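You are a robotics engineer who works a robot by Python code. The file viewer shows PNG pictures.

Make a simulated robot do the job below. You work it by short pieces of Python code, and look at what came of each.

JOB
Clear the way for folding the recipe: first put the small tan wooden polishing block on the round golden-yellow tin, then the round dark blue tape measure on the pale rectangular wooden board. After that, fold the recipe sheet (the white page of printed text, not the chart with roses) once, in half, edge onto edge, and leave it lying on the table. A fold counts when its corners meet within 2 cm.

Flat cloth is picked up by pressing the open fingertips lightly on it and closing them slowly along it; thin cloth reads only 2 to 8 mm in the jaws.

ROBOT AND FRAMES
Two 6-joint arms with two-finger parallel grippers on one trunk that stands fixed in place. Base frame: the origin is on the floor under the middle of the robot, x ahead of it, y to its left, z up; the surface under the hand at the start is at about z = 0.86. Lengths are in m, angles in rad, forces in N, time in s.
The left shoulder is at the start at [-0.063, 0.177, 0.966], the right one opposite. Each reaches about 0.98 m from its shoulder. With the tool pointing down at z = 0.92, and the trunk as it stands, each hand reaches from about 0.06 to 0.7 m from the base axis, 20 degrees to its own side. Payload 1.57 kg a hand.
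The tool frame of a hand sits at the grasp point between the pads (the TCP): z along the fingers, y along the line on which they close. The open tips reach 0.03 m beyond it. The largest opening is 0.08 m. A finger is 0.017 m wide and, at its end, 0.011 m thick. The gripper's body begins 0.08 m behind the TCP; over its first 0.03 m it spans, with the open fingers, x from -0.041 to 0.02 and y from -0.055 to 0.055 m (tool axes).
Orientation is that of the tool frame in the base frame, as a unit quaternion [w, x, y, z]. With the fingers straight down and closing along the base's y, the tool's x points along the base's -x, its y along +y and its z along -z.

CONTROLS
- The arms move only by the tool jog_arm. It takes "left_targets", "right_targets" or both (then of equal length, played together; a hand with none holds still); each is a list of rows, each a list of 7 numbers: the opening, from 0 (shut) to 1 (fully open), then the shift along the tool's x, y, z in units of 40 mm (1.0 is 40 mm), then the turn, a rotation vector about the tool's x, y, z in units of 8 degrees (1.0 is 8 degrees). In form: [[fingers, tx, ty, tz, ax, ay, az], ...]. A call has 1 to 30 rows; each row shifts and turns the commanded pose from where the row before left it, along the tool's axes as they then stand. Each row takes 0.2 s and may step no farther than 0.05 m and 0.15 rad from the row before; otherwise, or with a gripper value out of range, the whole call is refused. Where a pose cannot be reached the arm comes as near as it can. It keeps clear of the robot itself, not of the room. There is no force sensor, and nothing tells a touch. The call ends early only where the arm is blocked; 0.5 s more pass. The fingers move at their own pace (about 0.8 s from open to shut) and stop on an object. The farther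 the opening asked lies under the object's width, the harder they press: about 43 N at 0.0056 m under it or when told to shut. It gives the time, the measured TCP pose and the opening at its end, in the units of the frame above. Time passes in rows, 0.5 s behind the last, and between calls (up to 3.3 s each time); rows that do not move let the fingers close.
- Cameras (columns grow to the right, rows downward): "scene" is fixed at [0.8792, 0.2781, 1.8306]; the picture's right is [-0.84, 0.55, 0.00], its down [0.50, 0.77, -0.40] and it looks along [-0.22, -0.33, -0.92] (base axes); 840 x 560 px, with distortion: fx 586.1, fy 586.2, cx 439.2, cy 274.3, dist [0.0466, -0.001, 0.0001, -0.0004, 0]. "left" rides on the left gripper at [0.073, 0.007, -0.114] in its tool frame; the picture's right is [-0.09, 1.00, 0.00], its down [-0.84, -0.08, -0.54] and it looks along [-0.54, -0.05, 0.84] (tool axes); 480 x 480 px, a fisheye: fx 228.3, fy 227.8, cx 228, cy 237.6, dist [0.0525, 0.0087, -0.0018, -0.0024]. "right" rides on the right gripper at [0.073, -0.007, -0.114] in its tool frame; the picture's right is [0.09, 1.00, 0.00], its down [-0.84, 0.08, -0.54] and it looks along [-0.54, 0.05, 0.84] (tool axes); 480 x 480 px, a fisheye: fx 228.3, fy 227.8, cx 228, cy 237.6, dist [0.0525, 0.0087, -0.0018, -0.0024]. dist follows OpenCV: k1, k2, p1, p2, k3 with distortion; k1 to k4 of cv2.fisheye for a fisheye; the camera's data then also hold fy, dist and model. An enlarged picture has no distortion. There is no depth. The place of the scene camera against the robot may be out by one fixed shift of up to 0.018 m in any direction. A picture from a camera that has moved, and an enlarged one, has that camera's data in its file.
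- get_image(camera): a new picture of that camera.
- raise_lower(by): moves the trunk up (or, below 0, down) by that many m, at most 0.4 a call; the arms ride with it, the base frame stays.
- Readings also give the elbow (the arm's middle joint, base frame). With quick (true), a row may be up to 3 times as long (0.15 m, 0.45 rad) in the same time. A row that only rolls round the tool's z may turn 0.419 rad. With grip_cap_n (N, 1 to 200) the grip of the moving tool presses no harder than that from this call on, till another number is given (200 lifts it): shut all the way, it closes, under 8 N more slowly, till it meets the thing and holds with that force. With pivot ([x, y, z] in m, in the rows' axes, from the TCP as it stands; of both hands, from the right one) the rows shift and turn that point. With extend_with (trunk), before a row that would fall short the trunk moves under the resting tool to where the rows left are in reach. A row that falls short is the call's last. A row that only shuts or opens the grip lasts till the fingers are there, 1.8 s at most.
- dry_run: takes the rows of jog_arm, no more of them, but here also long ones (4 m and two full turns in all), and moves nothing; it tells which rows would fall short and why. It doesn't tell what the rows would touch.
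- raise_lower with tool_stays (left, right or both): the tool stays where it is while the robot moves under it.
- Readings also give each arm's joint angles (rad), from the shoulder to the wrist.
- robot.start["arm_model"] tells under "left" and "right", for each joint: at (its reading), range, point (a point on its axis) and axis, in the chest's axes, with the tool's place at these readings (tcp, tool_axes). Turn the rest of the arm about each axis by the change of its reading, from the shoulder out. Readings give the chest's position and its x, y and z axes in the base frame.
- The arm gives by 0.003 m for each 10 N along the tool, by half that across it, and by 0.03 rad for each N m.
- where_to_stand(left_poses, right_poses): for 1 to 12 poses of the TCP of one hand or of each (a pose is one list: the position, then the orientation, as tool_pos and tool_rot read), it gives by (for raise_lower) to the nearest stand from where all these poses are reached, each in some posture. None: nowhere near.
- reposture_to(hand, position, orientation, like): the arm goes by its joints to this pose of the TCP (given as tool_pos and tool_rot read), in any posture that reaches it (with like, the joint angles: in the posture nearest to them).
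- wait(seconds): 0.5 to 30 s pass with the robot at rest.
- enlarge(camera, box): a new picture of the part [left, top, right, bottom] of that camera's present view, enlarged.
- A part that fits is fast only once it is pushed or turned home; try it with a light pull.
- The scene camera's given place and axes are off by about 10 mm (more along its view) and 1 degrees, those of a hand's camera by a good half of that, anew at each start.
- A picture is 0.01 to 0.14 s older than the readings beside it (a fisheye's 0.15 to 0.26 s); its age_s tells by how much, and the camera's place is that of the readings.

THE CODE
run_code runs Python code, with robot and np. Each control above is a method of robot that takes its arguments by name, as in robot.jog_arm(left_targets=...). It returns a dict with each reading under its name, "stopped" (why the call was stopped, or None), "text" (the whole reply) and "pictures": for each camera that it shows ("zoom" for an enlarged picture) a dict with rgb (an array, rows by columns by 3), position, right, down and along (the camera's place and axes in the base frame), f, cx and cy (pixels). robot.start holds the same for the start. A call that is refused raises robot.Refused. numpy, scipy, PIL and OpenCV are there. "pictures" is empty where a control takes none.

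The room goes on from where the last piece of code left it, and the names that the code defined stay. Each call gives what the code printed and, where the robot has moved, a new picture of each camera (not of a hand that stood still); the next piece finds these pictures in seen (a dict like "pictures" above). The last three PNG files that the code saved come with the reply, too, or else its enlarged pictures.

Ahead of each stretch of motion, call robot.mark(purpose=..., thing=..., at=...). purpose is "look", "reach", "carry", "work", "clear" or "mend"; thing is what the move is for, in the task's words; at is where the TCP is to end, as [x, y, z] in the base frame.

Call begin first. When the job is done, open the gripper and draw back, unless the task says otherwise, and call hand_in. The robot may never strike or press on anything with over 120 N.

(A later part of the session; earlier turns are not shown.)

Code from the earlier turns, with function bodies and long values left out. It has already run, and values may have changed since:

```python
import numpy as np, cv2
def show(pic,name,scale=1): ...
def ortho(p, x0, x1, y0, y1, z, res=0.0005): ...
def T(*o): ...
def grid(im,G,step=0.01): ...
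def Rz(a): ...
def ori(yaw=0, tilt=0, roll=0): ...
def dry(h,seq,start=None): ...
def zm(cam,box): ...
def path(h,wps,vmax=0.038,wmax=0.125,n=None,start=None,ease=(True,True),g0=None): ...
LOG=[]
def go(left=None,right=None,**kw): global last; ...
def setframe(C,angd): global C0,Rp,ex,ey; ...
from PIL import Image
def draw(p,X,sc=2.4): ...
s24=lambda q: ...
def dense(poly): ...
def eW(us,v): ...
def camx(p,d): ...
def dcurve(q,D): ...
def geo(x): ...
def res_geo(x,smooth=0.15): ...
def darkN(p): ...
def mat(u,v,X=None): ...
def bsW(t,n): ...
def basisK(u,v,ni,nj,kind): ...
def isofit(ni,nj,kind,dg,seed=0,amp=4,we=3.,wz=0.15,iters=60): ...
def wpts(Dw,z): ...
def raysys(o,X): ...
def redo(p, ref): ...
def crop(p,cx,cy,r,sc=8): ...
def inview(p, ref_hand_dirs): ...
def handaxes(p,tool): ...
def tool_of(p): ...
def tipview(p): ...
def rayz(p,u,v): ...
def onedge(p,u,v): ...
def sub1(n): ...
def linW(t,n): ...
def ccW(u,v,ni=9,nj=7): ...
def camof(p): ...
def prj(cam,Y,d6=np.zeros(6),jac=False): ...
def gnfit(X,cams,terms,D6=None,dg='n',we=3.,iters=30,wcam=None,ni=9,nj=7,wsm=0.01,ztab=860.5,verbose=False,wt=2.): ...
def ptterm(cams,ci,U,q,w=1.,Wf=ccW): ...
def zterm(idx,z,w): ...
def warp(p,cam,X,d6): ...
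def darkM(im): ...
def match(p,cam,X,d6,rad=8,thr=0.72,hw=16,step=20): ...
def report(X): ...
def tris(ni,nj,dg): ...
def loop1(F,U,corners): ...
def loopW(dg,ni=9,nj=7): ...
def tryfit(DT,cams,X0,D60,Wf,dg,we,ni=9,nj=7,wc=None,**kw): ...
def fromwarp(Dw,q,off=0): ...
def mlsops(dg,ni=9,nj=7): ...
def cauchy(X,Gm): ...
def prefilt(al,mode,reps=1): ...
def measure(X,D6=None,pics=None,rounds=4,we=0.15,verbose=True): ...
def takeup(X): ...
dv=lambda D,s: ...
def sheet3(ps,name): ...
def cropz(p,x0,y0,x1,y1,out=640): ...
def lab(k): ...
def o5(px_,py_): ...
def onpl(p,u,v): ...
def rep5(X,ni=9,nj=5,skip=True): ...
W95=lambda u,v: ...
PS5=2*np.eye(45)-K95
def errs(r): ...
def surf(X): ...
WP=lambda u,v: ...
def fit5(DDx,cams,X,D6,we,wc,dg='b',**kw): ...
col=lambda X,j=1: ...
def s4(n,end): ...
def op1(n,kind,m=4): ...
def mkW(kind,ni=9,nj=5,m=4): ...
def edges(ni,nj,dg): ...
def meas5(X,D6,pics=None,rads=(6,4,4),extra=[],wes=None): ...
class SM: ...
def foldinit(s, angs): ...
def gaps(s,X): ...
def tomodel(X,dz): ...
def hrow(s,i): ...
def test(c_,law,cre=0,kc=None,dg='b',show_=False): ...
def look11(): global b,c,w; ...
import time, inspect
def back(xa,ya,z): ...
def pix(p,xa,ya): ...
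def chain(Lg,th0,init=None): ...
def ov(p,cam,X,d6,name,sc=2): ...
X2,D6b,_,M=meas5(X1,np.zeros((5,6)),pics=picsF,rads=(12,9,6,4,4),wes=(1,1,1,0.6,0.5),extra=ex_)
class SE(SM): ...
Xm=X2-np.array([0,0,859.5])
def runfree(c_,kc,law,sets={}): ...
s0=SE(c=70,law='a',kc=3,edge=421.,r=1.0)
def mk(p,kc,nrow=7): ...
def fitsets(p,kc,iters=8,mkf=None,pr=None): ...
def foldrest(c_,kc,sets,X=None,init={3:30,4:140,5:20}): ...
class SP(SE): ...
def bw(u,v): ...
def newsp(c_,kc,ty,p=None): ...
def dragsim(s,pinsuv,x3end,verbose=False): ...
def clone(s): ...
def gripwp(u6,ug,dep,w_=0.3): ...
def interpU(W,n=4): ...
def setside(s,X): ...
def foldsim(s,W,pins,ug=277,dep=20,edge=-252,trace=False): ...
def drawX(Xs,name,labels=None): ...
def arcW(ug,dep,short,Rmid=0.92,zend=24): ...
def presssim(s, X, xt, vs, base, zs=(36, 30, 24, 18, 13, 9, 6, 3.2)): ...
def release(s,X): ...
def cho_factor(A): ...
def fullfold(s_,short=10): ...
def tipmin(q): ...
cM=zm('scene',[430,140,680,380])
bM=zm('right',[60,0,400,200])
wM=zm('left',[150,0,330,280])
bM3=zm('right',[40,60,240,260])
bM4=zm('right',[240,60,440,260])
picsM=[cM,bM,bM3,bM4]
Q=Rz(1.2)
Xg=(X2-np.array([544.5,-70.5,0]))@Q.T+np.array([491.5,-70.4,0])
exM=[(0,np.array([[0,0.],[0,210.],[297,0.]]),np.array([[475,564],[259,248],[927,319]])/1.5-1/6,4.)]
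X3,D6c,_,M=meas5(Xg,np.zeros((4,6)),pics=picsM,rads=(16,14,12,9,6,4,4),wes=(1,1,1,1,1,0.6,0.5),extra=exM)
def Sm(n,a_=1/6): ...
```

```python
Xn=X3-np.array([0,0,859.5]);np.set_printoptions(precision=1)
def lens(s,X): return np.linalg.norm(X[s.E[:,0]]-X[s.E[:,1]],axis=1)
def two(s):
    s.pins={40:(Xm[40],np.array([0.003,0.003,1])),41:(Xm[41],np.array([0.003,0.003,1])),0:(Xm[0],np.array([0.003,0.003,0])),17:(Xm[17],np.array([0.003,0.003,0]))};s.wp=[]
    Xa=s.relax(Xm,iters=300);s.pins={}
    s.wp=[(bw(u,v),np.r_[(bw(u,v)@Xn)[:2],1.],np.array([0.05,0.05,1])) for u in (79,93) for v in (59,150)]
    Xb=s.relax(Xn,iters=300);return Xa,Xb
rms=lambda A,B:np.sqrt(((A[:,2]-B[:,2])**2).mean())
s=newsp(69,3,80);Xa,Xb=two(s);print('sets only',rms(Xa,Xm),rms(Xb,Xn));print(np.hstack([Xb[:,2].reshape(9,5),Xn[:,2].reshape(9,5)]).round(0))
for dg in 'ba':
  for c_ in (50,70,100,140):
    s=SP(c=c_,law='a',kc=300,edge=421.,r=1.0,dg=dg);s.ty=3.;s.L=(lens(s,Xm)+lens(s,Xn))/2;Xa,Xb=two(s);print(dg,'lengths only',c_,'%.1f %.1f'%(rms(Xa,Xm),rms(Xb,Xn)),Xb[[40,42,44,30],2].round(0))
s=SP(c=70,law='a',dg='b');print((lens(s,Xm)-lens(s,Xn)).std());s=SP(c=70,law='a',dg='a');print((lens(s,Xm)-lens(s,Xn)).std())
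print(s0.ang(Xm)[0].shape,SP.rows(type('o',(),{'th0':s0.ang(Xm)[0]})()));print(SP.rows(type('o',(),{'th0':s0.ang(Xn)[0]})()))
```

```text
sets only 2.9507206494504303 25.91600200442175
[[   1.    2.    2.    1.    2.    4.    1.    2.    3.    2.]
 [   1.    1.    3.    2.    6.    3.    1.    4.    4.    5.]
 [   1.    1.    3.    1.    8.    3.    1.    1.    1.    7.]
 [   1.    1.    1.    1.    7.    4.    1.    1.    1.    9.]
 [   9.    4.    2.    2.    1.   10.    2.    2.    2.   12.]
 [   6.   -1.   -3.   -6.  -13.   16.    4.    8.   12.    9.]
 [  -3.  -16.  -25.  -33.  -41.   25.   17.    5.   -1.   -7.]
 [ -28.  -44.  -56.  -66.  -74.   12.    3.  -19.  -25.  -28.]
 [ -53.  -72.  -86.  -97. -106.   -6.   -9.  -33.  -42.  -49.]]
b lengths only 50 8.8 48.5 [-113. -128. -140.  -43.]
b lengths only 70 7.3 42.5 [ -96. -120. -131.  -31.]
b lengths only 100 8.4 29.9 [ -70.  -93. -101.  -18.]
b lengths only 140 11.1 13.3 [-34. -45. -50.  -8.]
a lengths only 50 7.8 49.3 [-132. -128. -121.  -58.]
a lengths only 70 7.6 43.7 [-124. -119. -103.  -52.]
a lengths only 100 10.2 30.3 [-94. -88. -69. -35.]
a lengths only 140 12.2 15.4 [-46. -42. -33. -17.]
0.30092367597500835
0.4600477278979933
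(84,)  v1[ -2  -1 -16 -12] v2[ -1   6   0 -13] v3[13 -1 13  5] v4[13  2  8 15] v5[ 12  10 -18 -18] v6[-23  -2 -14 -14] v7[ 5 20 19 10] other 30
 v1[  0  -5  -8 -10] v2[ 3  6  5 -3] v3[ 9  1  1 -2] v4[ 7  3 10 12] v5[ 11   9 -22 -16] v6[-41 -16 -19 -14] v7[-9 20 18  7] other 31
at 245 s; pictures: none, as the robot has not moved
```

```python
np.set_printoptions(precision=4)
for i,r_ in enumerate(LOG[8:82],8):
    print(i,round(r_['clock']),''.join(k[0] for k in r_['pictures']),np.round(np.array(r_['left_tool_pos'])*1000).astype(int).tolist(),np.round(np.array(r_['right_tool_pos'])*1000).astype(int).tolist(),round(r_['right_width']*1000),end=' | ')
def tile(ims,n,sz):
    ims=[np.array(Image.fromarray(np.asarray(a).astype(np.uint8)).resize(sz,Image.LANCZOS)) for a in ims]
    while len(ims)%n: ims.append(ims[0]*0)
    return np.vstack([np.hstack(ims[i:i+n]) for i in range(0,len(ims),n)])
idx=[i for i in range(12,26) if 'left' in LOG[i]['pictures']][:12];print(idx)
show(tile([LOG[i]['pictures']['left']['rgb'][60:330,0:480] for i in idx],3,(560,315)),'t.png')
```

```text
8 22  [471, 45, 946] [812, -112, 912] 70 | 9 22  [471, 45, 946] [811, -112, 912] 70 | 10 23  [471, 45, 946] [810, -111, 911] 80 | 11 27  [471, 45, 946] [482, -120, 944] 40 | 12 29  [507, 47, 892] [518, -118, 891] 40 | 13 31  [456, 43, 891] [458, -122, 891] 40 | 14 32  [456, 43, 909] [458, -123, 909] 40 | 15 36  [683, 38, 888] [392, -38, 877] 40 | 16 38  [683, 38, 888] [393, -39, 881] 2 | 17 40  [683, 38, 888] [455, -39, 986] 2 | 18 44  [684, 38, 888] [636, -40, 961] 2 | 19 45  [684, 38, 888] [655, -39, 956] 68 | 20 48  [564, 96, 944] [659, -40, 921] 80 | 21 50  [564, 96, 943] [642, -35, 912] 80 | 22 52  [557, 35, 903] [635, -33, 912] 80 | 23 54  [555, 34, 888] [633, -38, 908] 80 | 24 57  [554, 34, 888] [554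, -101, 891] 0 | 25 60  [551, 47, 927] [551, -101, 929] 24 | 26 62  [551, 2, 889] [548, -66, 891] 0 | 27 70  [552, 2, 933] [550, -68, 935] 0 | 28 74  [594, 114, 958] [619, -41, 906] 0 | 29 76  [594, 114, 958] [615, -40, 952] 0 | 30 81  [594, 114, 959] [608, -8, 900] 0 | 31 84  [511, 8, 889] [589, -7, 899] 0 | 32 88  [511, 8, 889] [591, -11, 945] 0 | 33 90  [600, 130, 961] [652, -157, 897] 0 | 34 92  [600, 130, 961] [650, -148, 896] 0 | 35 94  [600, 130, 961] [651, -162, 898] 0 | 36 109  [600, 130, 961] [579, 7, 917] 80 | 37 112  [600, 130, 961] [562, 4, 891] 80 | 38 114  [600, 130, 961] [551, 4, 892] 59 | 39 117  [600, 130, 961] [570, 5, 945] 80 | 40 123  [600, 130, 961] [578, 2, 894] 80 | 41 125  [600, 130, 961] [589, -8, 895] 80 | 42 130  [621, 121, 911] [670, -28, 912] 0 | 43 132  [616, 105, 893] [674, -26, 889] 0 | 44 134  [617, 88, 892] [674, -26, 889] 0 | 45 136  [625, 78, 892] [674, -26, 889] 0 | 46 138  [624, 74, 890] [659, -16, 893] 0 | 47 141  [624, 74, 890] [675, -25, 893] 0 | 48 146  [537, 28, 913] [676, -26, 891] 0 | 49 152  [596, 69, 888] [650, -20, 896] 0 | 50 153  [596, 69, 888] [656, -47, 928] 0 | 51 156  [600, 140, 946] [656, -47, 927] 0 | 52 160  [607, 110, 910] [675, -26, 889] 0 | 53 164  [612, 78, 901] [675, -26, 889] 0 | 54 165  [607, 76, 921] [675, -26, 889] 0 | 55 168  [627, 74, 897] [672, -73, 952] 0 | 56 170  [621, 121, 907] [550, 23, 956] 0 | 57 173  [622, 121, 906] [552, 23, 894] 0 | 58 175  [622, 121, 906] [549, 24, 955] 0 | 59 179  [613, 77, 897] [602, -153, 890] 0 | 60 183  [670, 67, 903] [602, -153, 890] 0 | 61 186  [627, 75, 897] [602, -154, 890] 0 | 62 189  [654, 72, 894] [602, -153, 890] 0 | 63 190  [654, 72, 894] [602, -154, 890] 0 | 64 193  [626, 81, 898] [602, -154, 890] 0 | 65 198  [495, 59, 989] [602, -154, 890] 0 | 66 201  [397, 42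, 900] [601, -153, 888] 0 | 67 202  [396, 42, 900] [602, -154, 888] 0 | 68 204  [391, 75, 904] [602, -155, 901] 0 | 69 208  [393, 6, 885] [525, -12, 891] 0 | 70 211  [374, 7, 888] [524, -12, 890] 0 | 71 213  [372, 8, 886] [521, -13, 891] 0 | 72 219  [367, 8, 887] [521, -12, 891] 0 | 73 220  [364, 8, 887] [522, -12, 891] 0 | 74 222  [362, 9, 888] [521, -12, 890] 0 | 75 223  [358, 9, 888] [521, -12, 890] 0 | 76 225  [368, 8, 888] [480, -17, 922] 0 | 77 228  [358, 7, 885] [468, -18, 892] 0 | 78 230  [353, 6, 885] [466, -19, 890] 0 | 79 234  [355, 6, 881] [549, -173, 923] 0 | 80 243  [353, 6, 881] [545, -70, 891] 80 | 81 245  [359, 75, 896] [493, -70, 892] 80 | []
Traceback (most recent call last):
  File "code282", line 9, in <module>
    show(tile([LOG[i]['pictures']['left']['rgb'][60:330,0:480] for i in idx],3,(560,315)),'t.png')
         ~~~~^^^^^^^^^^^^^^^^^^^^^^^^^^^^^^^^^^^^^^^^^^^^^^^^^^^^^^^^^^^^^^^^^^^^^^^^^^^^
  File "code282", line 7, in tile
    return np.vstack([np.hstack(ims[i:i+n]) for i in range(0,len(ims),n)])
           ~~~~~~~~~^^^^^^^^^^^^^^^^^^^^^^^^^^^^^^^^^^^^^^^^^^^^^^^^^^^^^^
ValueError: need at least one array to concatenate
at 245 s; pictures: none, as the robot has not moved
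```

```python
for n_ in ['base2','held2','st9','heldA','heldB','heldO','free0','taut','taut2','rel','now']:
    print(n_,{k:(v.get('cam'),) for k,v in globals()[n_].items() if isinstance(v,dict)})
ims=[]
for n_ in ['heldO','free0','taut2','rel','now']:
    d_=globals()[n_];sc_=[v for v in d_.values() if isinstance(v,dict) and v.get('cam')=='scene'];lf__=[v for v in d_.values() if isinstance(v,dict) and v.get('cam')=='left']
    ims.append(ortho(sc_[0],0.32,0.67,-0.19,0.11,0.861,0.0007)[0] if sc_ else np.zeros((10,10,3)));ims.append(lf__[0]['rgb'] if lf__ else np.zeros((10,10,3)))
show(tile(ims[0::2]+ims[1::2],5,(380,440)),'t.png')
```

```text
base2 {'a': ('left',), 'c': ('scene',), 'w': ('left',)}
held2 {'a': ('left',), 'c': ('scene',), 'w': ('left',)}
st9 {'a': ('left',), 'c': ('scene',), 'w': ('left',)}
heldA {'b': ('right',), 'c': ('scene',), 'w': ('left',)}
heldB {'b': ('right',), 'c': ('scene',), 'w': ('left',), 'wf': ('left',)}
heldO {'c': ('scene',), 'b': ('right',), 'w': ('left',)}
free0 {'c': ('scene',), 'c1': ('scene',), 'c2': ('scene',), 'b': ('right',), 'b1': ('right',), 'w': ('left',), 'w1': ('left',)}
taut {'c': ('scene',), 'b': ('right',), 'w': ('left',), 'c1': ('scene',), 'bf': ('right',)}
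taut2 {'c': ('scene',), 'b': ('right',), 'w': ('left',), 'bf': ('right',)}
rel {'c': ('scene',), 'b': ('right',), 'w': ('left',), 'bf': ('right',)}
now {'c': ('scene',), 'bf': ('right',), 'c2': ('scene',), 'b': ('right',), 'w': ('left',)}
at 245 s; pictures: t.png
```

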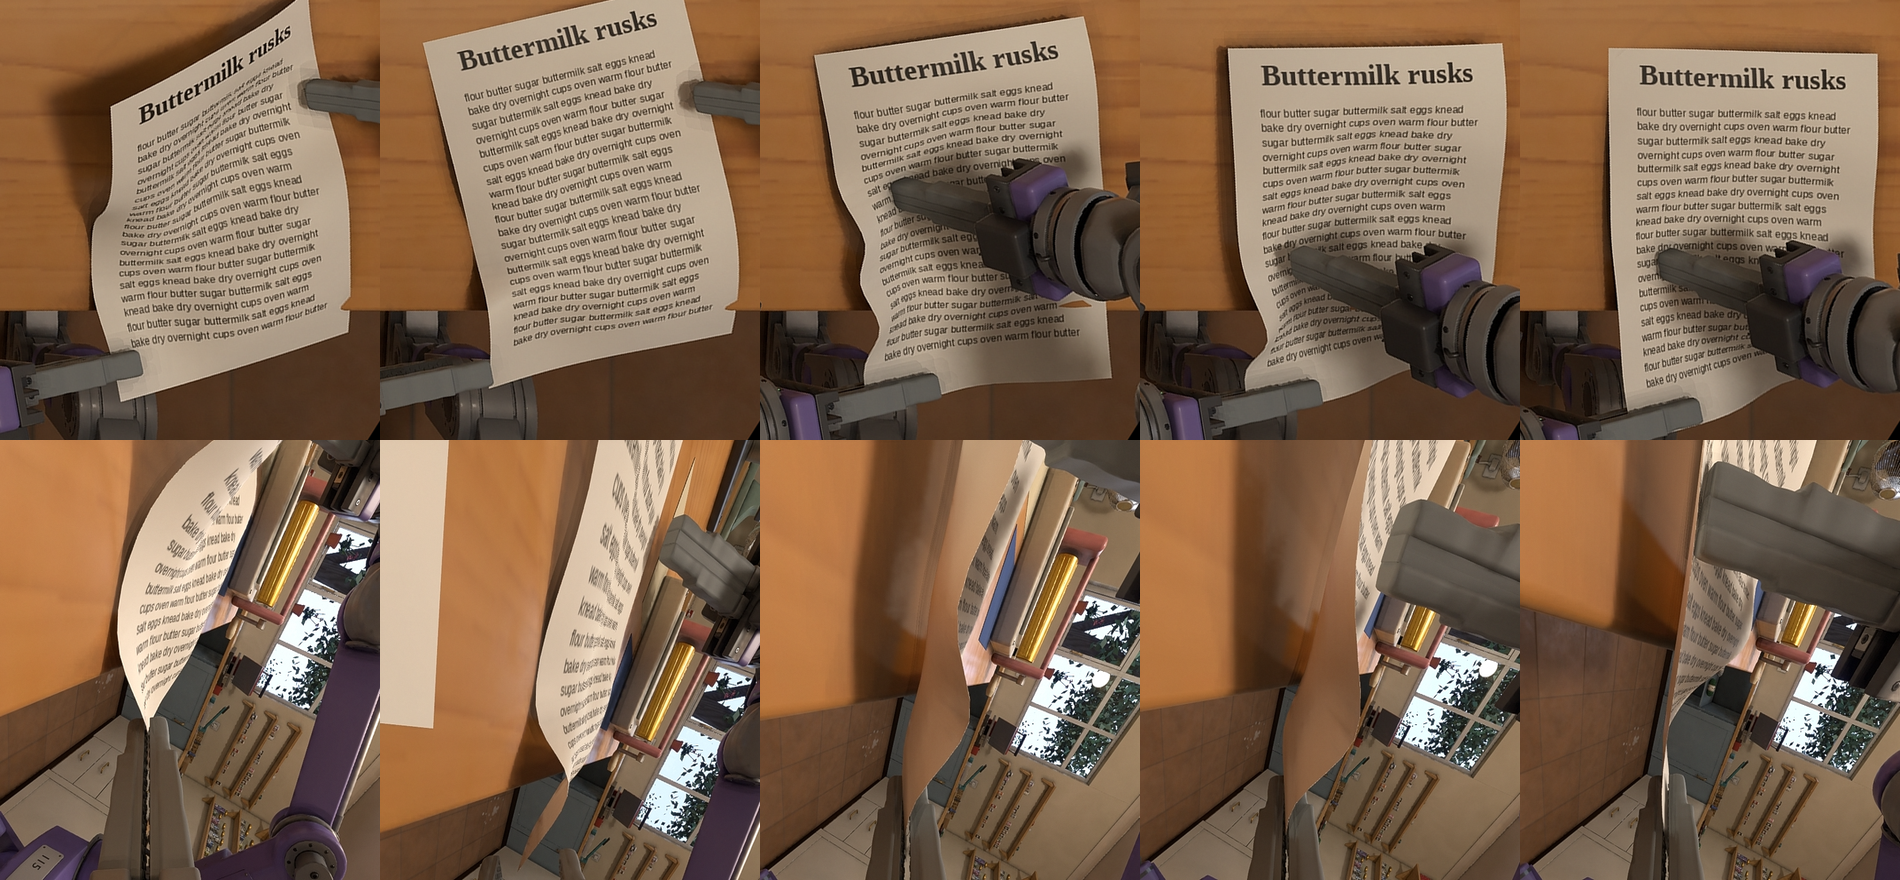

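```python
P2=np.array([0.580,-0.068,0.8885]);R2=ori(1,0)
sr_=path('right',[(P2,R2,1)],vmax=0.011)
print(len(sr_),dry('right',sr_)['text'])
robot.mark(purpose='mend',thing='recipe sheet',at=[float(v) for v in P2])
r=go(right=sr_);errs(r)
c=zm('scene',[390,150,640,390]);w=zm('left',[150,0,330,280]);show(grid(*ortho(c,0.34,0.69,-0.20,0.10,0.861,0.0004)),'s.png');show(w,'w.png',1.5)
```

```text
11 every row is in reach
left [0.3583 0.075  0.8963] err mm [ 0.5  1.1 -1. ] rot deg [ 0.05  0.3  -0.08] w 0.0438
right [ 0.5792 -0.0669  0.8905] err mm [-0.8  1.1  2. ] rot deg [ 0.11  0.23 -0.08] w 0.0798
stopped: None clock 248.1 chest [-0.0925, -0.0008, 0.9697]
left [ 0.5  1.1 -1. ] [ 0.9  5.2 -1.4] 0.0438
right [-0.8  1.1  2. ] [ 2.   4.  -1.5] 0.0798
at 248 s; pictures: scene, right, s.png, w.png
```

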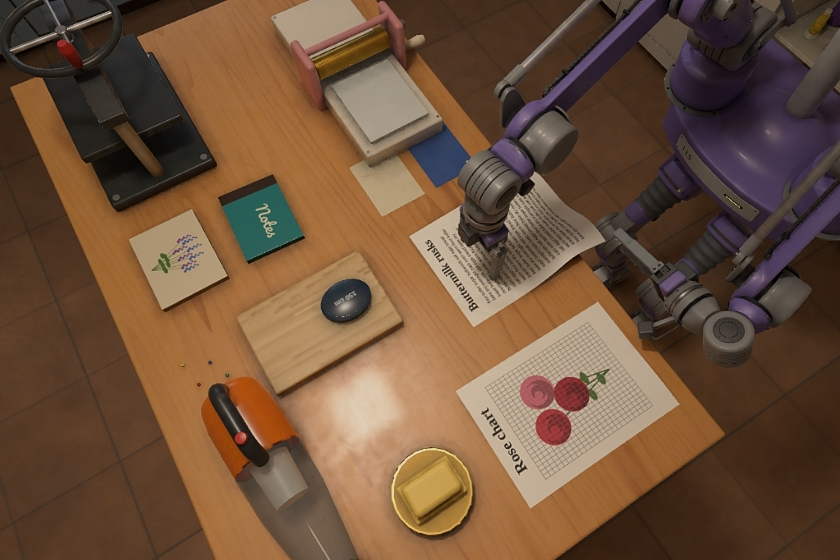

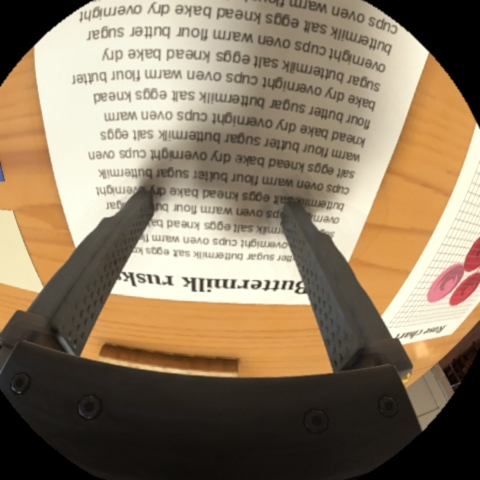

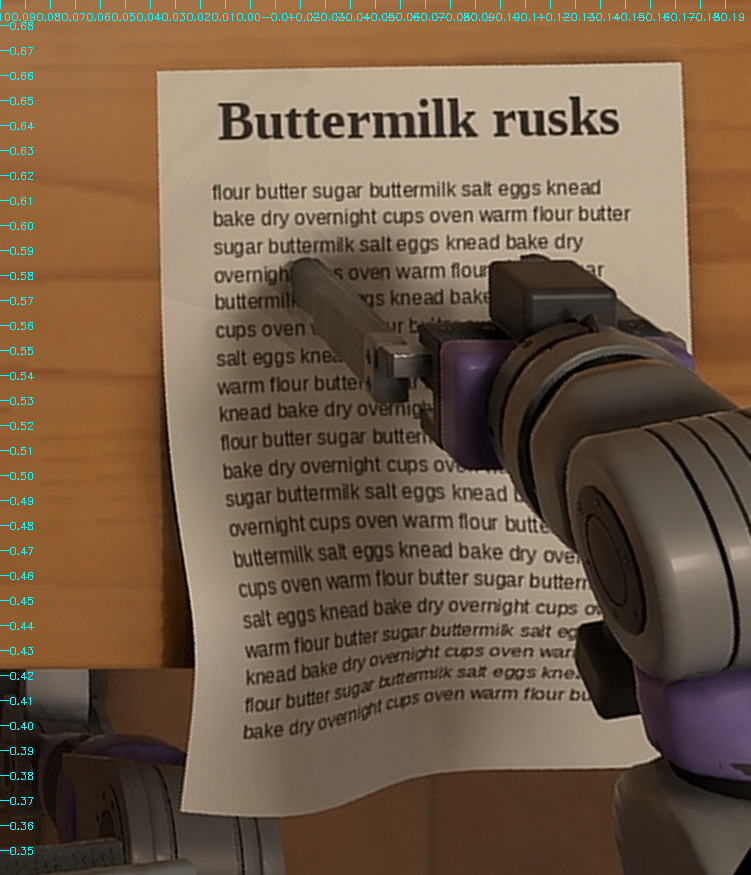

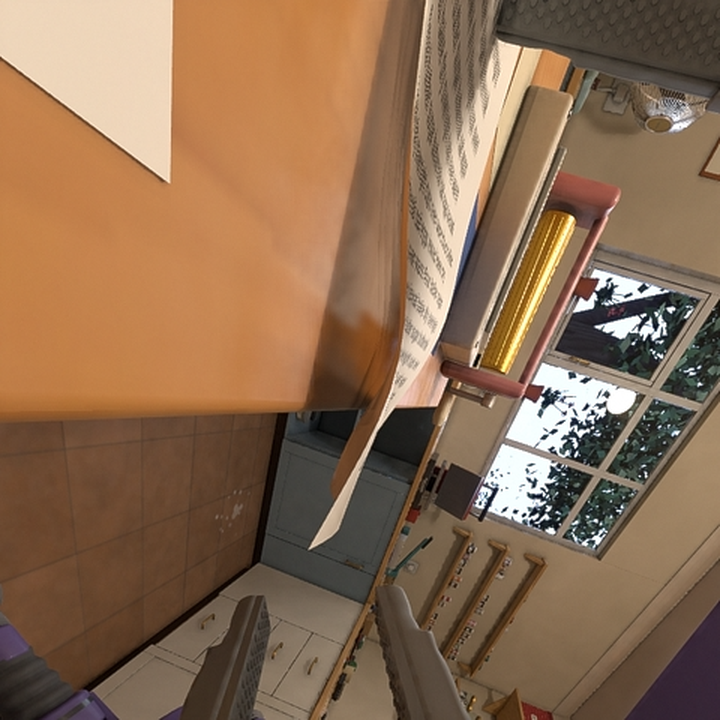

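```python
def rpics(): return [zm('right',[60,0,400,200]),zm('right',[20,0,240,200]),zm('right',[240,0,460,200])]
picsN=[c]+rpics();camsN=[camof(p) for p in picsN]
Q=Rz(2.7);Xg=(X3-np.array([493.4,-70.4,0]))@Q.T+np.array([576.,-67,0]);Xg[20:,2]+=np.repeat([3,9,15,20,26],5)
def opx(px_,py_,x1=0.69,y1=0.10,res=0.0004): return (x1-py_*res,y1-px_*res)
exN=[(0,np.array([[0,0.],[0,210.],[297,0.]]),np.array([pix(c,*opx(*q))[1:] for q in ((157,71),(681,62),(181,811))]),4.)]
X4,D6d,_,M=meas5(Xg,np.zeros((4,6)),pics=picsN,rads=(16,14,12,9,6,4,4),wes=(1,1,1,1,1,0.6,0.5),extra=exN)
rep5(X4);print(X4.reshape(9,5,3)[:,[0,4]].reshape(9,6).round(1))
ov(w,camof(w),X4,np.zeros(6),'ow.png',1.5)
ang_=lambda X:SP.rows(type('o',(),{'th0':s0.ang(X)[0]})())
print(ang_(X3));print(ang_(X4))
```

```text
[165, 230, 108, 73] [ 11.2  20.5   2.4  10.6   0.  113.2   0.    0.2   3.8]
   z | lu | lv | diag a | diag b
  2.4   0.4   1.1   2.7   3.0   |  37.0  36.7  37.0  37.0  37.4   |  52.4  52.3  51.8  52.6   |  64.4  63.9  63.3  64.3   |  63.8  63.7  63.9  64.6
  1.4   1.5   4.3   4.1   4.5   |  37.1  37.0  36.9  36.7  36.8   |  52.4  51.9  51.6  52.6   |  63.8  63.7  63.7  64.4   |  64.2  64.1  63.5  63.6
  1.5   0.4   1.1   1.5   6.4   |  37.0  36.5  36.9  37.0  37.1   |  52.0  52.4  52.0  52.4   |  63.9  64.0  63.6  64.6   |  63.8  63.5  63.9  63.9
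  1.6   2.4   1.1   1.4   7.9   |  36.8  36.2  36.3  37.3  36.9   |  52.4  51.9  52.0  52.7   |  62.8  63.1  63.8  64.9   |  63.9  63.7  63.9  64.2
 10.1   0.5   3.3   3.0  12.5   |  36.0  37.0  34.7  36.9  36.9   |  52.1  52.2  52.3  53.0   |  63.4  62.0  63.2  63.8   |  62.6  61.9  63.4  64.2
 10.6  11.8   7.9  14.6  19.2   |  42.8  53.5  36.6  36.4  37.2   |  51.7  49.4  52.5  51.9   |  75.1  57.4  63.4  62.9   |  65.4  73.8  63.6  64.6
 35.8  40.7  28.5  29.8  32.4   |  36.5  37.3  37.6  36.8  37.0   |  51.7  49.1  51.7  52.2   |  57.3  60.3  64.0  61.3   |  65.7  64.4  63.8  64.6
 17.0   7.6   0.4   9.3   0.5   |  37.7  36.8  37.1  37.1  37.1   |  51.3  52.2  52.9  52.5   |  62.4  60.2  57.2  53.2   |  65.6  64.8  64.2  64.4
 21.7   9.4 -16.1 -26.2  -9.6   |   0.0   0.0   0.0   0.0   0.0   |  52.9  52.5  52.6  52.5   |   0.0   0.0   0.0   0.0   |   0.0   0.0   0.0   0.0
[[ 662.2   37.5  862.4  665.9 -171.5  863. ]
 [ 625.2   36.6  861.4  628.6 -171.8  864.5]
 [ 588.1   36.   861.5  591.9 -172.5  866.4]
 [ 551.1   35.2  861.6  554.8 -173.2  867.9]
 [ 515.3   34.2  870.1  518.2 -173.7  872.5]
 [ 479.3   32.3  870.6  481.9 -172.3  879.2]
 [ 444.9   29.3  895.8  447.2 -169.8  892.4]
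 [ 414.3   35.9  877.   428.7 -167.5  860.5]
 [ 377.    32.9  881.7  393.8 -159.9  850.4]]
 v1[  0  -5  -8 -10] v2[ 3  6  5 -3] v3[ 9  1  1 -2] v4[ 7  3 10 12] v5[ 11   9 -22 -16] v6[-41 -16 -19 -14] v7[-9 20 18  7] other 31
 v1[-1 -7 -7 -6] v2[ 2  8  4 -3] v3[10 -3  4  0] v4[ 4 14  5 11] v5[18 25 16 14] v6[ -63 -102  -73  -55] v7[ 73  51   8 -15] other 73
at 248 s; pictures: ow.png
```

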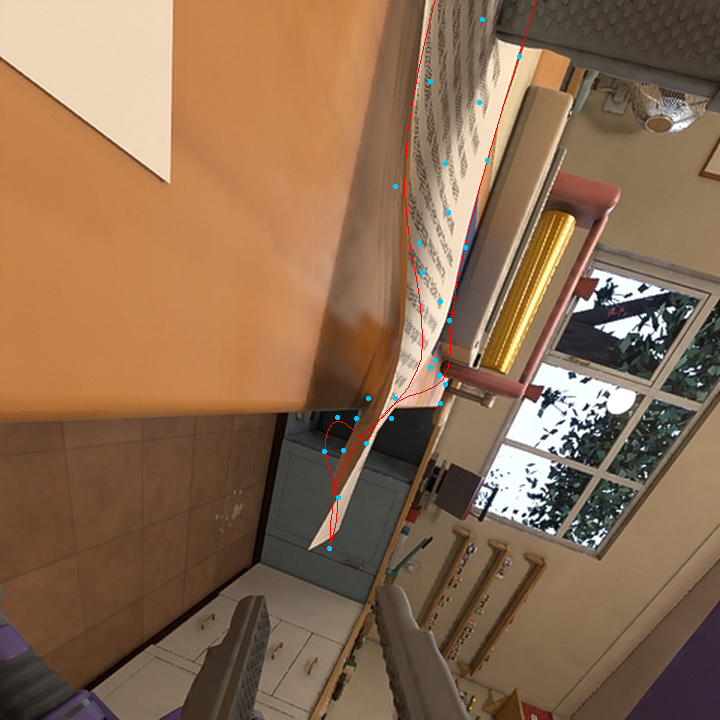

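```python
Bp=T(pix(c,*opx(181,811)),(w,309/1.5-1/6,550/1.5-1/6));print(Bp)
Xg=(X3-np.array([493.4,-70.4,0]))@Q.T+np.array([576.,-67,0]);Xg[20:,2]+=np.repeat([1,4,10,19,25],5)
picsN2=picsN+[w];camsN2=[camof(p) for p in picsN2]
exN2=exN+[(4,np.array([[297,0.]]),np.array([[309,550]])/1.5-1/6,4.)]
# move the guess to the silhouettes first, then match the print
X4=Xg.copy();D6d=np.zeros((5,6))
for rad,we in ((9,2),(9,2),(7,2),(6,1),(4,1),(4,0.6),(4,0.5)):
    X4,D6d,_,M=meas5(X4,D6d,pics=picsN2,rads=(rad,),wes=(we,),extra=exN2)
rep5(X4);print(X4.reshape(9,5,3)[:,[0,4]].reshape(9,6).round(1))
ov(w,camof(w),X4,D6d[4],'ow.png',1.5);print(ang_(X4));show(M[0][4],'m.png')
```

```text
(array([0.372 , 0.0308, 0.8731]), [0.0001, 0.0001])
Traceback (most recent call last):
  File "code211", line 56, in ptterm
    W=Wf(U[:,0],U[:,1]);W2=np.repeat(W,2,0)
  File "code235", line 8, in <lambda>
    WP=lambda u,v:W95(u,v)@PS5
                  ~~~^^^^^
  File "code233", line 7, in <lambda>
    W95=lambda u,v:ccW(u,v,9,5);U95=edges(9,5,'n')[2];K95=W95(U95[:,0],U95[:,1])
                   ~~~^^^^^^^^^
  File "code211", line 11, in ccW
    return (a_[:,:,None]*b_[:,None,:]).reshape(len(a_),-1)
           ~~~~~~~~~~~~~~~~~~~~~~~~~~~~~~~~~~~^^^^^^^^^^^^
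ValueError: cannot reshape array of size 0 into shape (0,newaxis)
at 248 s; pictures: none, as the robot has not moved
```

```python
def meas6(X,pics,extra=[],sched=((9,2),(9,2),(7,2),(6,1),(4,1),(4,0.6),(4,0.5)),nm=None,D6=None):
    cams=[camof(p) for p in pics];D6=np.zeros((len(pics),6)) if D6 is None else D6
    wc=np.array([[3]*6]+[[1/5,1/5,1/5,1/2,1/2,1/2]]*(len(pics)-1))
    for rad,we in sched:
        M=[match(p,cams[i],PS5@X,D6[i],rad=rad) for i,p in enumerate(pics[:nm])];DD=[]
        for i,m in enumerate(M):
            if len(m[0]):
                k=np.linalg.norm(m[3],axis=1)<(0.7 if rad<5 else rad*0.4)
                if k.sum(): DD.append((i,m[0][k],m[1][k],2 if rad<7 else 0.7))
        X,D6,cs=fit5(DD+extra,cams,X,D6,[we],wc)
    print([len(d_[1]) for d_ in DD],cs.round(1));return X,D6,M
X4,D6d,M=meas6(Xg,picsN2,exN2,nm=4)
rep5(X4);print(X4.reshape(9,5,3)[:,[0,4]].reshape(9,6).round(1))
ov(w,camof(w),X4,D6d[4],'ow.png',1.5);print(ang_(X4));show(M[0][4],'m.png')
```

```text
[157, 190, 101, 48] [ 6.9  9.1  1.8  4.5  0.   0.  24.8  0.   0.1  3.5]
   z | lu | lv | diag a | diag b
  1.7   0.5   0.7   2.1   2.8   |  37.0  37.0  36.9  37.0  37.4   |  52.5  52.1  51.7  52.6   |  64.2  63.8  63.3  64.4   |  64.0  63.9  63.8  64.5
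  1.3   0.7   4.1   3.8   4.4   |  37.2  36.7  37.1  36.8  36.8   |  52.3  52.1  51.7  52.5   |  63.9  63.7  63.6  64.3   |  64.0  64.0  63.6  63.7
  0.5   0.6   0.5   1.2   5.9   |  36.9  36.8  36.8  37.0  37.1   |  52.0  52.2  51.9  52.4   |  63.6  64.0  63.7  64.6   |  64.0  63.8  63.8  63.7
  2.2   1.0   1.2   1.0   7.9   |  36.7  35.8  36.6  37.5  36.8   |  52.1  52.3  52.1  52.4   |  63.3  63.3  63.7  64.6   |  63.8  63.0  64.2  64.3
  7.1   3.3   2.7   3.4  11.4   |  39.3  43.1  38.1  36.3  37.3   |  52.3  51.3  52.1  52.9   |  67.6  63.2  62.4  63.8   |  64.7  65.4  64.9  64.7
 16.8  18.9  21.9  13.7  19.5   |  38.4  40.0  37.2  37.0  37.3   |  51.5  49.0  52.0  52.5   |  65.7  55.1  64.7  63.6   |  64.6  66.8  63.1  64.5
 22.7  34.3  12.6  11.5   9.4   |  37.0  36.2  37.4  36.4  37.1   |  53.4  52.2  52.7  52.6   |  62.4  63.9  65.5  63.6   |  64.6  64.5  63.7  64.0
 31.1  24.2  -1.5  -1.1 -11.4   |  36.7  37.0  37.5  37.0  37.1   |  53.6  53.1  53.5  52.4   |  66.2  64.5  65.6  61.1   |  62.0  64.5  64.0  64.7
 11.6  14.8 -12.0 -14.3  -6.8   |   0.0   0.0   0.0   0.0   0.0   |  52.6  52.3  52.7  52.5   |   0.0   0.0   0.0   0.0   |   0.0   0.0   0.0   0.0
[[ 662.    37.3  861.7  665.9 -171.6  862.8]
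 [ 625.1   36.5  861.3  628.5 -172.   864.4]
 [ 587.8   35.8  860.5  591.8 -172.6  865.9]
 [ 551.    35.1  862.2  554.7 -173.2  867.9]
 [ 514.6   34.1  867.1  518.1 -173.7  871.4]
 [ 476.6   31.1  876.8  481.7 -172.2  879.5]
 [ 438.7   31.9  882.7  445.9 -172.2  869.4]
 [ 402.6   32.6  891.1  415.1 -170.8  848.6]
 [ 371.5   30.3  871.6  378.3 -170.9  853.2]]
 v1[-2 -5 -8 -6] v2[ 3  6  5 -3] v3[7 3 3 1] v4[11 19 27 11] v5[-12  -8 -31 -16] v6[ -9   0 -19  -5] v7[-15   8   4  13] other 50
at 248 s; pictures: ow.png, m.png
```

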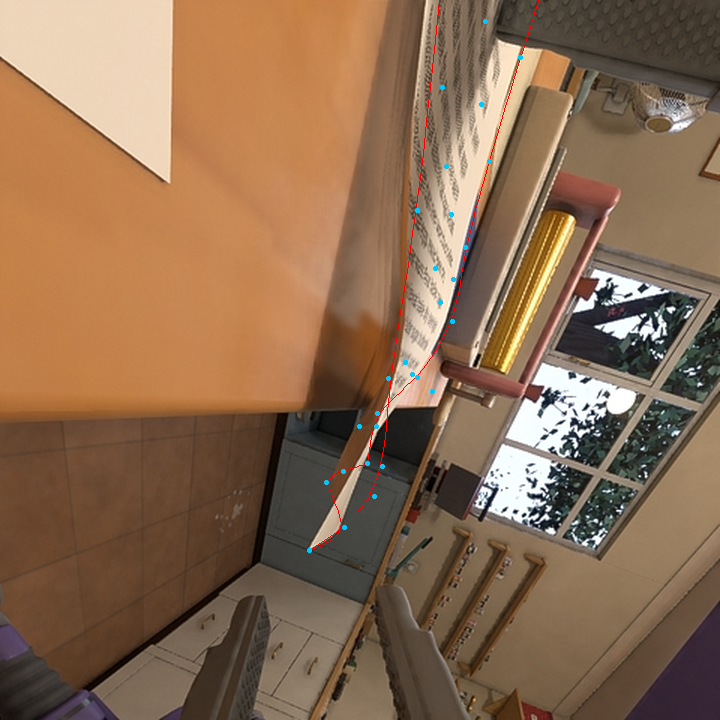

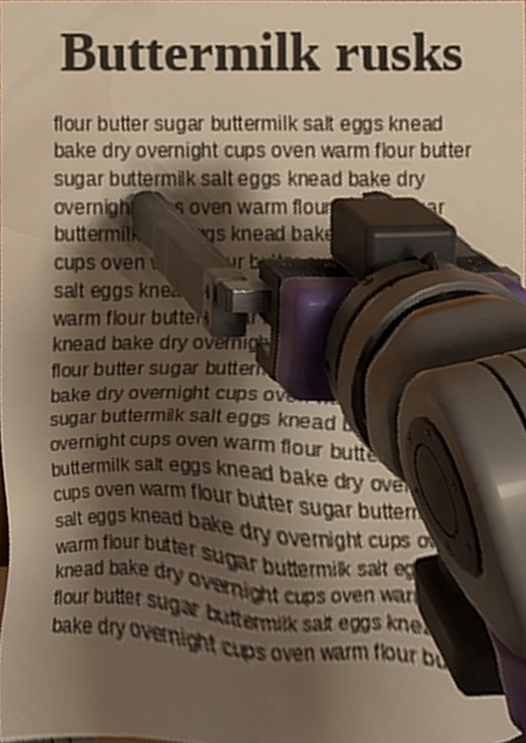

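```python
s=SP(c=200,law='a',kc=3000,ke=3000,edge=421.,r=1.0);s.ty=3.;s.L=lens(s,Xn);s.th0=s.ang(Xn)[0]
Xi0=(X3-np.array([493.4,-70.4,0]))@Q.T+np.array([576.,-67,-859.5]);Xi0[20:,2]+=np.repeat([1,4,10,19,25],5)
s.wp=[(np.eye(45)[i],X4[i]-[0,0,859.5],np.full(3,3.)) for i in range(20)]+[(np.eye(45)[40],Bp[0]*1000-[0,0,859.5],np.full(3,3.))]
Xg=s.relax(Xi0,iters=300)+[0,0,859.5];print(Xg[:,2].reshape(9,5).round(0)-860)
X4,D6d,M=meas6(Xg,picsN2,exN2,nm=4,sched=((7,1),(6,1),(6,0.5),(4,0.5),(4,0.4)))
rep5(X4);print(X4.reshape(9,5,3)[:,[0,4]].reshape(9,6).round(1))
ov(w,camof(w),X4,D6d[4],'ow.png',1.5);print(ang_(X4));show(M[0][4],'m.png')
```

```text
[[  2.   0.   1.   2.   3.]
 [  1.   1.   4.   4.   4.]
 [  1.   0.   1.   1.   6.]
 [  2.   1.   1.   1.   8.]
 [  9.   3.   3.   4.  16.]
 [ 16.   7.  12.  19.  20.]
 [ 28.  23.  13.  12.  11.]
 [ 22.  17.  -4.  -4.  -3.]
 [ 13.  14. -10. -15. -17.]]
[310, 295, 134, 109] [ 2.3  8.   1.   2.1  0.   0.  11.2  0.   0.   3.2]
   z | lu | lv | diag a | diag b
  1.5   0.5   0.6   2.0   2.6   |  36.9  36.9  36.8  37.0  37.5   |  52.4  52.2  51.7  52.7   |  64.3  63.8  63.2  64.4   |  63.9  63.8  63.8  64.5
  1.0   0.5   3.8   3.7   4.1   |  37.2  36.8  37.1  36.8  36.7   |  52.3  52.1  51.7  52.6   |  63.8  63.7  63.7  64.4   |  64.1  64.1  63.6  63.6
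  0.5   0.4   0.4   1.0   5.7   |  36.9  36.7  36.7  36.8  37.1   |  52.0  52.3  51.9  52.4   |  63.7  64.0  63.7  64.7   |  64.0  63.7  63.8  63.6
  1.8   0.9   0.7   0.6   7.7   |  36.7  35.7  36.5  37.6  37.0   |  52.3  52.1  52.1  52.7   |  62.9  63.3  64.2  64.8   |  63.8  63.3  64.2  64.2
  7.8   1.6   1.5   2.0  11.4   |  35.7  36.6  34.8  37.2  37.0   |  52.0  51.8  52.6  52.7   |  62.7  62.3  63.0  63.5   |  62.7  63.0  63.1  64.7
 15.2   4.5   7.4  15.0  17.0   |  37.1  36.8  37.4  37.9  37.3   |  50.8  51.3  51.4  52.5   |  61.8  62.3  63.7  64.6   |  63.1  61.8  63.0  64.4
 28.0  20.0   8.5   9.2  10.5   |  36.9  37.0  37.4  36.8  37.2   |  50.0  50.4  51.0  52.3   |  62.0  64.8  63.2  64.0   |  63.5  60.7  64.5  64.3
 23.3  17.8  -5.7  -5.2  -3.6   |  37.6  37.4  36.8  37.0  37.1   |  51.5  52.3  52.9  52.3   |  63.4  65.4  64.3  63.9   |  64.0  63.3  64.4  64.3
 13.3  14.6 -10.4 -14.0  -9.1   |   0.0   0.0   0.0   0.0   0.0   |  52.0  52.8  52.6  52.5   |   0.0   0.0   0.0   0.0   |   0.0   0.0   0.0   0.0
[[ 661.9   37.3  861.5  665.8 -171.7  862.6]
 [ 625.    36.5  861.   628.4 -172.   864.1]
 [ 587.8   35.8  860.5  591.7 -172.7  865.7]
 [ 550.9   35.1  861.8  554.7 -173.5  867.7]
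 [ 514.8   34.   867.8  517.9 -173.8  871.4]
 [ 479.9   31.5  875.2  481.4 -172.6  877. ]
 [ 445.2   29.   888.   444.6 -172.7  870.5]
 [ 408.6   30.3  883.3  410.2 -172.9  856.4]
 [ 372.4   30.8  873.3  373.5 -172.5  850.9]]
 v1[-1 -5 -8 -6] v2[ 2  6  5 -3] v3[ 9  1  2 -1] v4[11  3  8 15] v5[ 16  15 -19 -18] v6[-33  -5 -14 -13] v7[-12  17  16   8] other 29
at 248 s; pictures: ow.png, m.png
```

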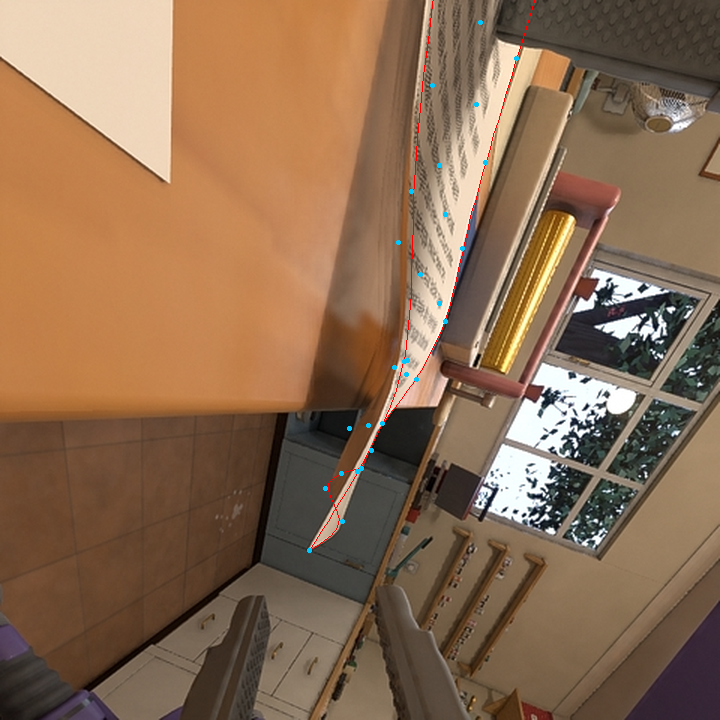

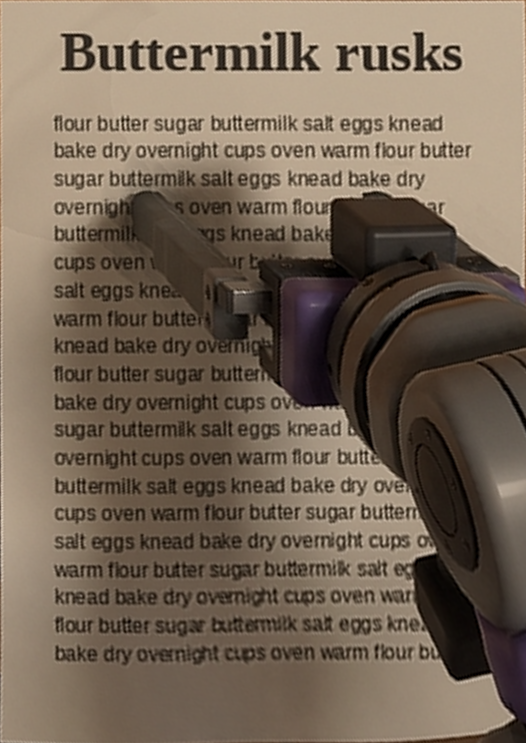

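```python
Xo=X4-np.array([0,0,859.5]);STS=[Xm,Xn,Xo];np.set_printoptions(precision=1)
Lbar=np.mean([lens(s0,X_) for X_ in STS],0)
def bc(s,k):
    X_=STS[k];s.pins={};s.wp=[]
    if k==0: s.pins={40:(Xm[40],np.array([0.003,0.003,1])),41:(Xm[41],np.array([0.003,0.003,1])),0:(Xm[0],np.array([0.003,0.003,0])),17:(Xm[17],np.array([0.003,0.003,0]))}
    else: s.wp=[(bw(u,v),np.r_[(bw(u,v)@X_)[:2],1.],np.array([0.05,0.05,1])) for u in (79,93) for v in (59,150)]
def fitth(c_,ke=100,iters=25):
    s=SP(c=c_,law='a',kc=ke,ke=ke,edge=421.,r=1.0);s.ty=3.;s.L=Lbar.copy();TH=[s.ang(X_)[0] for X_ in STS];s.th0=np.mean(TH,0);Xs=[X_.copy() for X_ in STS]
    for it in range(iters):
        for k in range(3): bc(s,k);Xs[k]=s.relax(Xs[k],iters=60)
        s.th0=s.th0+0.9*np.mean([TH[k]-s.ang(Xs[k])[0] for k in range(3)],0)
    return s,Xs
EF={}
for c_ in (55,70,85,100,120,150,200):
    s,Xs=fitth(c_);EF[c_]=s;print(c_,[round(rms(Xs[k],STS[k]),1) for k in range(3)],'B,A',[Xs[k][[40,44],2].round(0).tolist() for k in range(3)])
    if c_ in (70,100,150): print('   ',s.rows())
print([X_[[40,44],2].round(0).tolist() for X_ in STS])
```

```text
55 [np.float64(1.8), np.float64(17.3), np.float64(1.5)] B,A [[13.0, -44.0], [-40.0, -89.0], [13.0, -15.0]]
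70 [np.float64(1.5), np.float64(11.3), np.float64(1.3)] B,A [[13.0, -40.0], [-28.0, -73.0], [14.0, -13.0]]
     v1[  8   5 -10 -10] v2[10 15 10 -2] v3[34 25 38 33] v4[53 50 63 67] v5[51 41  5  9] v6[-12   5  -5  -1] v7[ 2 22 22 13] other 45
85 [np.float64(2.0), np.float64(7.3), np.float64(1.2)] B,A [[13.0, -40.0], [-19.0, -63.0], [16.0, -12.0]]
100 [np.float64(2.9), np.float64(5.1), np.float64(1.2)] B,A [[13.0, -41.0], [-14.0, -57.0], [17.0, -12.0]]
     v1[  0  -1 -12 -10] v2[ 4  9  5 -5] v3[20 11 22 16] v4[27 20 29 33] v5[ 26  21 -10  -8] v6[-26  -4 -11  -9] v7[-3 20 19 11] other 33
120 [np.float64(3.7), np.float64(3.6), np.float64(1.2)] B,A [[13.0, -41.0], [-10.0, -52.0], [17.0, -12.0]]
150 [np.float64(4.5), np.float64(2.3), np.float64(1.2)] B,A [[13.0, -42.0], [-5.0, -47.0], [17.0, -13.0]]
     v1[  0  -2 -11 -10] v2[ 2  7  4 -7] v3[13  4 11  6] v4[15  7 14 19] v5[ 16  14 -17 -15] v6[-31  -7 -14 -12] v7[-5 20 18  9] other 28
200 [np.float64(5.6), np.float64(2.6), np.float64(1.4)] B,A [[12.0, -43.0], [0.0, -41.0], [19.0, -14.0]]
[[13.0, -40.0], [-6.0, -49.0], [14.0, -9.0]]
at 248 s; pictures: none, as the robot has not moved
```

```python
r=robot.wait(seconds=8);w_=zm('left',[150,0,330,280])
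d=np.abs(cv2.GaussianBlur(w_['rgb'].astype(np.float32),(0,0),1)-cv2.GaussianBlur(w['rgb'].astype(np.float32),(0,0),1)).mean(2);print(np.percentile(d,[50,99,99.9]),d[330:375,195:240].max())
setframe((0,0),0)
def foldsim2(s,W,pins,ug=277,dep=20,n=4):
    s=clone(s);s.edge=421-662.;Y=Xo.copy();Y[:,:2]-=Y[0,:2];Y=Y@Rz(-1.07).T;X=Y;setside(s,X)
    pw=[(bw(u,v),np.r_[(bw(u,v)@X)[:2],1.],np.array([3,3,3.])) for u,v in pins];s.wp=pw;X=s.step(X);tr=[]
    for u6 in interpU(W,n):
        s.wp=pw+gripwp(u6,ug,dep,1.0);s.selfc=u6[3]<45;X=s.step(X);tr.append(X.copy())
    return s,X,tr
def arcW2(ug,dep,short,k=0.95,zend=24,lead=0):
    L=ug-148.5;W=[(-ug+5,-dep-6,19,165,-15,0)]
    for ang,phi,beta in [(160,148,-16),(135,122,-12),(105,88,0),(75,52,7),(45,14,16)]:
        kk=k if ang<150 else 0.975;W.append((-148.5+L*kk*np.cos(np.radians(ang))-short*(180-ang)/180,-dep-(6 if ang>130 else 0),L*kk*np.sin(np.radians(ang))+8,phi-lead*(ang>50),beta,0))
    W.append((-148.5+L-short-4,-dep,zend,-15,25,0));return W
PINF=[(2,96),(2,114),(18,96),(18,114)]
def pressall(s,X,sets=((60,150),(112,203),(7,98)),xt=-128):
    base=s.wp;s1=clone(s);X1_=X
    for vs in sets: s1,X1_=presssim(s1,X1_,xt,vs,base,zs=(60,50,42,36,30,24,18,13,9,6,3.2))
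    return s1,X1_
t0=time.time()
for c_,ty in ((120,20),(120,35),(120,55),(70,55)):
    for k,short in ((0.97,10),(0.85,10)):
        s_=clone(EF[c_]);s_.ty=np.radians(ty)
        try:
            s,X,tr=foldsim2(s_,arcW2(277,20,short,k),PINF);print((c_,ty,k),'laid',s.rows(),'\n   held',gaps(s,X)[:85],'\n   free',gaps(*release(s,X))[:85])
            s1,X1_=pressall(s,X);print('   pressed',gaps(*release(s1,X1_))[:85],round(time.time()-t0))
        except Exception as e: print('fail',e)
```

```text
[ 2.5  8.7 27.4] 29.943838
(120, 20, 0.97) laid  v1[  0  -2 -11 -10] v2[ 3  8  4 -5] v3[17  7 17 11] v4[ 98  93 105 116] v5[ 37  31  -5 -12] v6[-29  -5 -13 -11] v7[-5 20 19 10] other 30 
   held B-C [-9. -0. 26.] 28 A-D [ 5. 10. 28.] 30 zC,D [2. 1.] apex [19. 24.] top [44. 33.] E 
   free B-C [-23.   5.  78.] 81 A-D [-20.  10.  98.] 101 zC,D [1. 1.] apex [11. 20.] top [79.
   pressed B-C [-2. -1. 11.] 11 A-D [ 1.  4. 26.] 27 zC,D [1. 1.] apex [13. 13.] top [20. 27.] E 3
(120, 20, 0.85) laid  v1[  0  -2 -11 -10] v2[ 3  8  4 -5] v3[17  7 17 11] v4[73 65 69 70] v5[78 80 52 50] v6[-29  -6 -13 -11] v7[-5 20 19 10] other 30 
   held B-C [-16.  -2.  24.] 29 A-D [-6.  8. 39.] 40 zC,D [2. 1.] apex [25. 30.] top [56. 59. 
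   free B-C [-40.   7.  63.] 75 A-D [-33.  14.  93.] 100 zC,D [1. 1.] apex [ 9. 19.] top [64.
   pressed B-C [-3. -1. 14.] 14 A-D [-2.  2. 27.] 27 zC,D [1. 1.] apex [11.  8.] top [22. 28.] E 5
(120, 35, 0.97) laid  v1[  0  -2 -11 -10] v2[ 3  8  4 -5] v3[17  7 17 11] v4[69 61 69 76] v5[ 27  26 -11 -12] v6[-29  -6 -13 -11] v7[-5 20 19 10] other 30 
   held B-C [-9. -0. 25.] 26 A-D [11. 14. 41.] 45 zC,D [2. 1.] apex [21. 35.] top [48. 48.] E 
   free B-C [-251.   -0.   96.] 269 A-D [-278.    7.   40.] 281 zC,D [ 1. 19.] apex [3. 3.] t
   pressed B-C [-2.  2.  9.] 10 A-D [ 4.  7. 33.] 35 zC,D [1. 1.] apex [12. 22.] top [21. 34.] E 8
(120, 35, 0.85) laid  v1[  0  -2 -11 -10] v2[ 3  8  4 -5] v3[17  7 17 11] v4[56 48 53 57] v5[47 48 12  1] v6[-29  -6 -13 -11] v7[-5 20 19 10] other 30 
   held B-C [-11.  -1.  24.] 26 A-D [10. 16. 47.] 51 zC,D [2. 1.] apex [25. 39.] top [54. 58. 
   free B-C [-261.    0.   83.] 273 A-D [-286.    7.   20.] 287 zC,D [ 1. 26.] apex [1. 5.] t
   pressed B-C [-7.  3.  8.] 11 A-D [ 2.  7. 32.] 32 zC,D [1. 1.] apex [12. 17.] top [27. 32.] E 12
(120, 55, 0.97) laid  v1[  0  -2 -11 -10] v2[ 3  8  4 -5] v3[17  7 17 11] v4[23 13 20 24] v5[ 20  17 -14 -12] v6[-29  -6 -13 -11] v7[-5 20 19 10] other 30 
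   held B-C [-8. -0. 23.] 24 A-D [23. 24. 54.] 64 zC,D [2. 1.] apex [28. 49.] top [57. 67.] E 
   free B-C [-289.   -1.   -7.] 289 A-D [-282.    5.  -56.] 287 zC,D [ 1. 13.] apex [5. 9.] t
   pressed B-C [-13.   5.  64.] 66 A-D [-13.  10.  90.] 91 zC,D [1. 1.] apex [11. 22.] top [65.  15
(120, 55, 0.85) laid  v1[  0  -2 -11 -10] v2[ 3  8  4 -5] v3[17  7 17 11] v4[23 13 20 24] v5[ 20  17 -14 -12] v6[-29  -6 -13 -11] v7[-5 20 19 10] other 30 
   held B-C [-8. -0. 23.] 24 A-D [23. 24. 54.] 64 zC,D [2. 1.] apex [28. 49.] top [57. 67.] E 
   free B-C [-289.   -1.   -7.] 289 A-D [-282.    5.  -56.] 287 zC,D [ 1. 13.] apex [5. 9.] t
   pressed B-C [-13.   5.  64.] 66 A-D [-13.  10.  90.] 91 zC,D [1. 1.] apex [11. 22.] top [65.  18
(70, 55, 0.97) laid  v1[  8   5 -10 -10] v2[10 15 10 -2] v3[34 25 38 33] v4[53 50 62 67] v5[51 41  5  9] v6[-12   5  -5  -1] v7[ 2 22 22 13] other 45 
   held B-C [-11.  -1.  27.] 29 A-D [ 4. 17.  2.] 18 zC,D [1. 1.] apex [26. 28.] top [55. 35. 
   free B-C [-39.  38.  18.] 58 A-D [26. 53. -0.] 59 zC,D [1. 1.] apex [15. 42.] top [50. 42.
   pressed B-C [-11.  12.  12.] 20 A-D [ 9. 16.  1.] 19 zC,D [1. 1.] apex [11. 29.] top [34. 29. 24
(70, 55, 0.85) laid  v1[  8   5 -10 -10] v2[10 15 10 -2] v3[34 25 38 33] v4[53 50 62 67] v5[51 41  5  9] v6[-12   5  -5  -1] v7[ 2 22 22 13] other 45 
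   held B-C [-11.  -1.  27.] 29 A-D [ 4. 17.  2.] 18 zC,D [1. 1.] apex [26. 28.] top [55. 35. 
   free B-C [-39.  38.  18.] 58 A-D [26. 53. -0.] 59 zC,D [1. 1.] apex [15. 42.] top [50. 42.
   pressed B-C [-11.  12.  12.] 20 A-D [ 9. 16.  1.] 19 zC,D [1. 1.] apex [11. 29.] top [34. 29. 29
at 256 s; pictures: scene, 752_zoom.png
```

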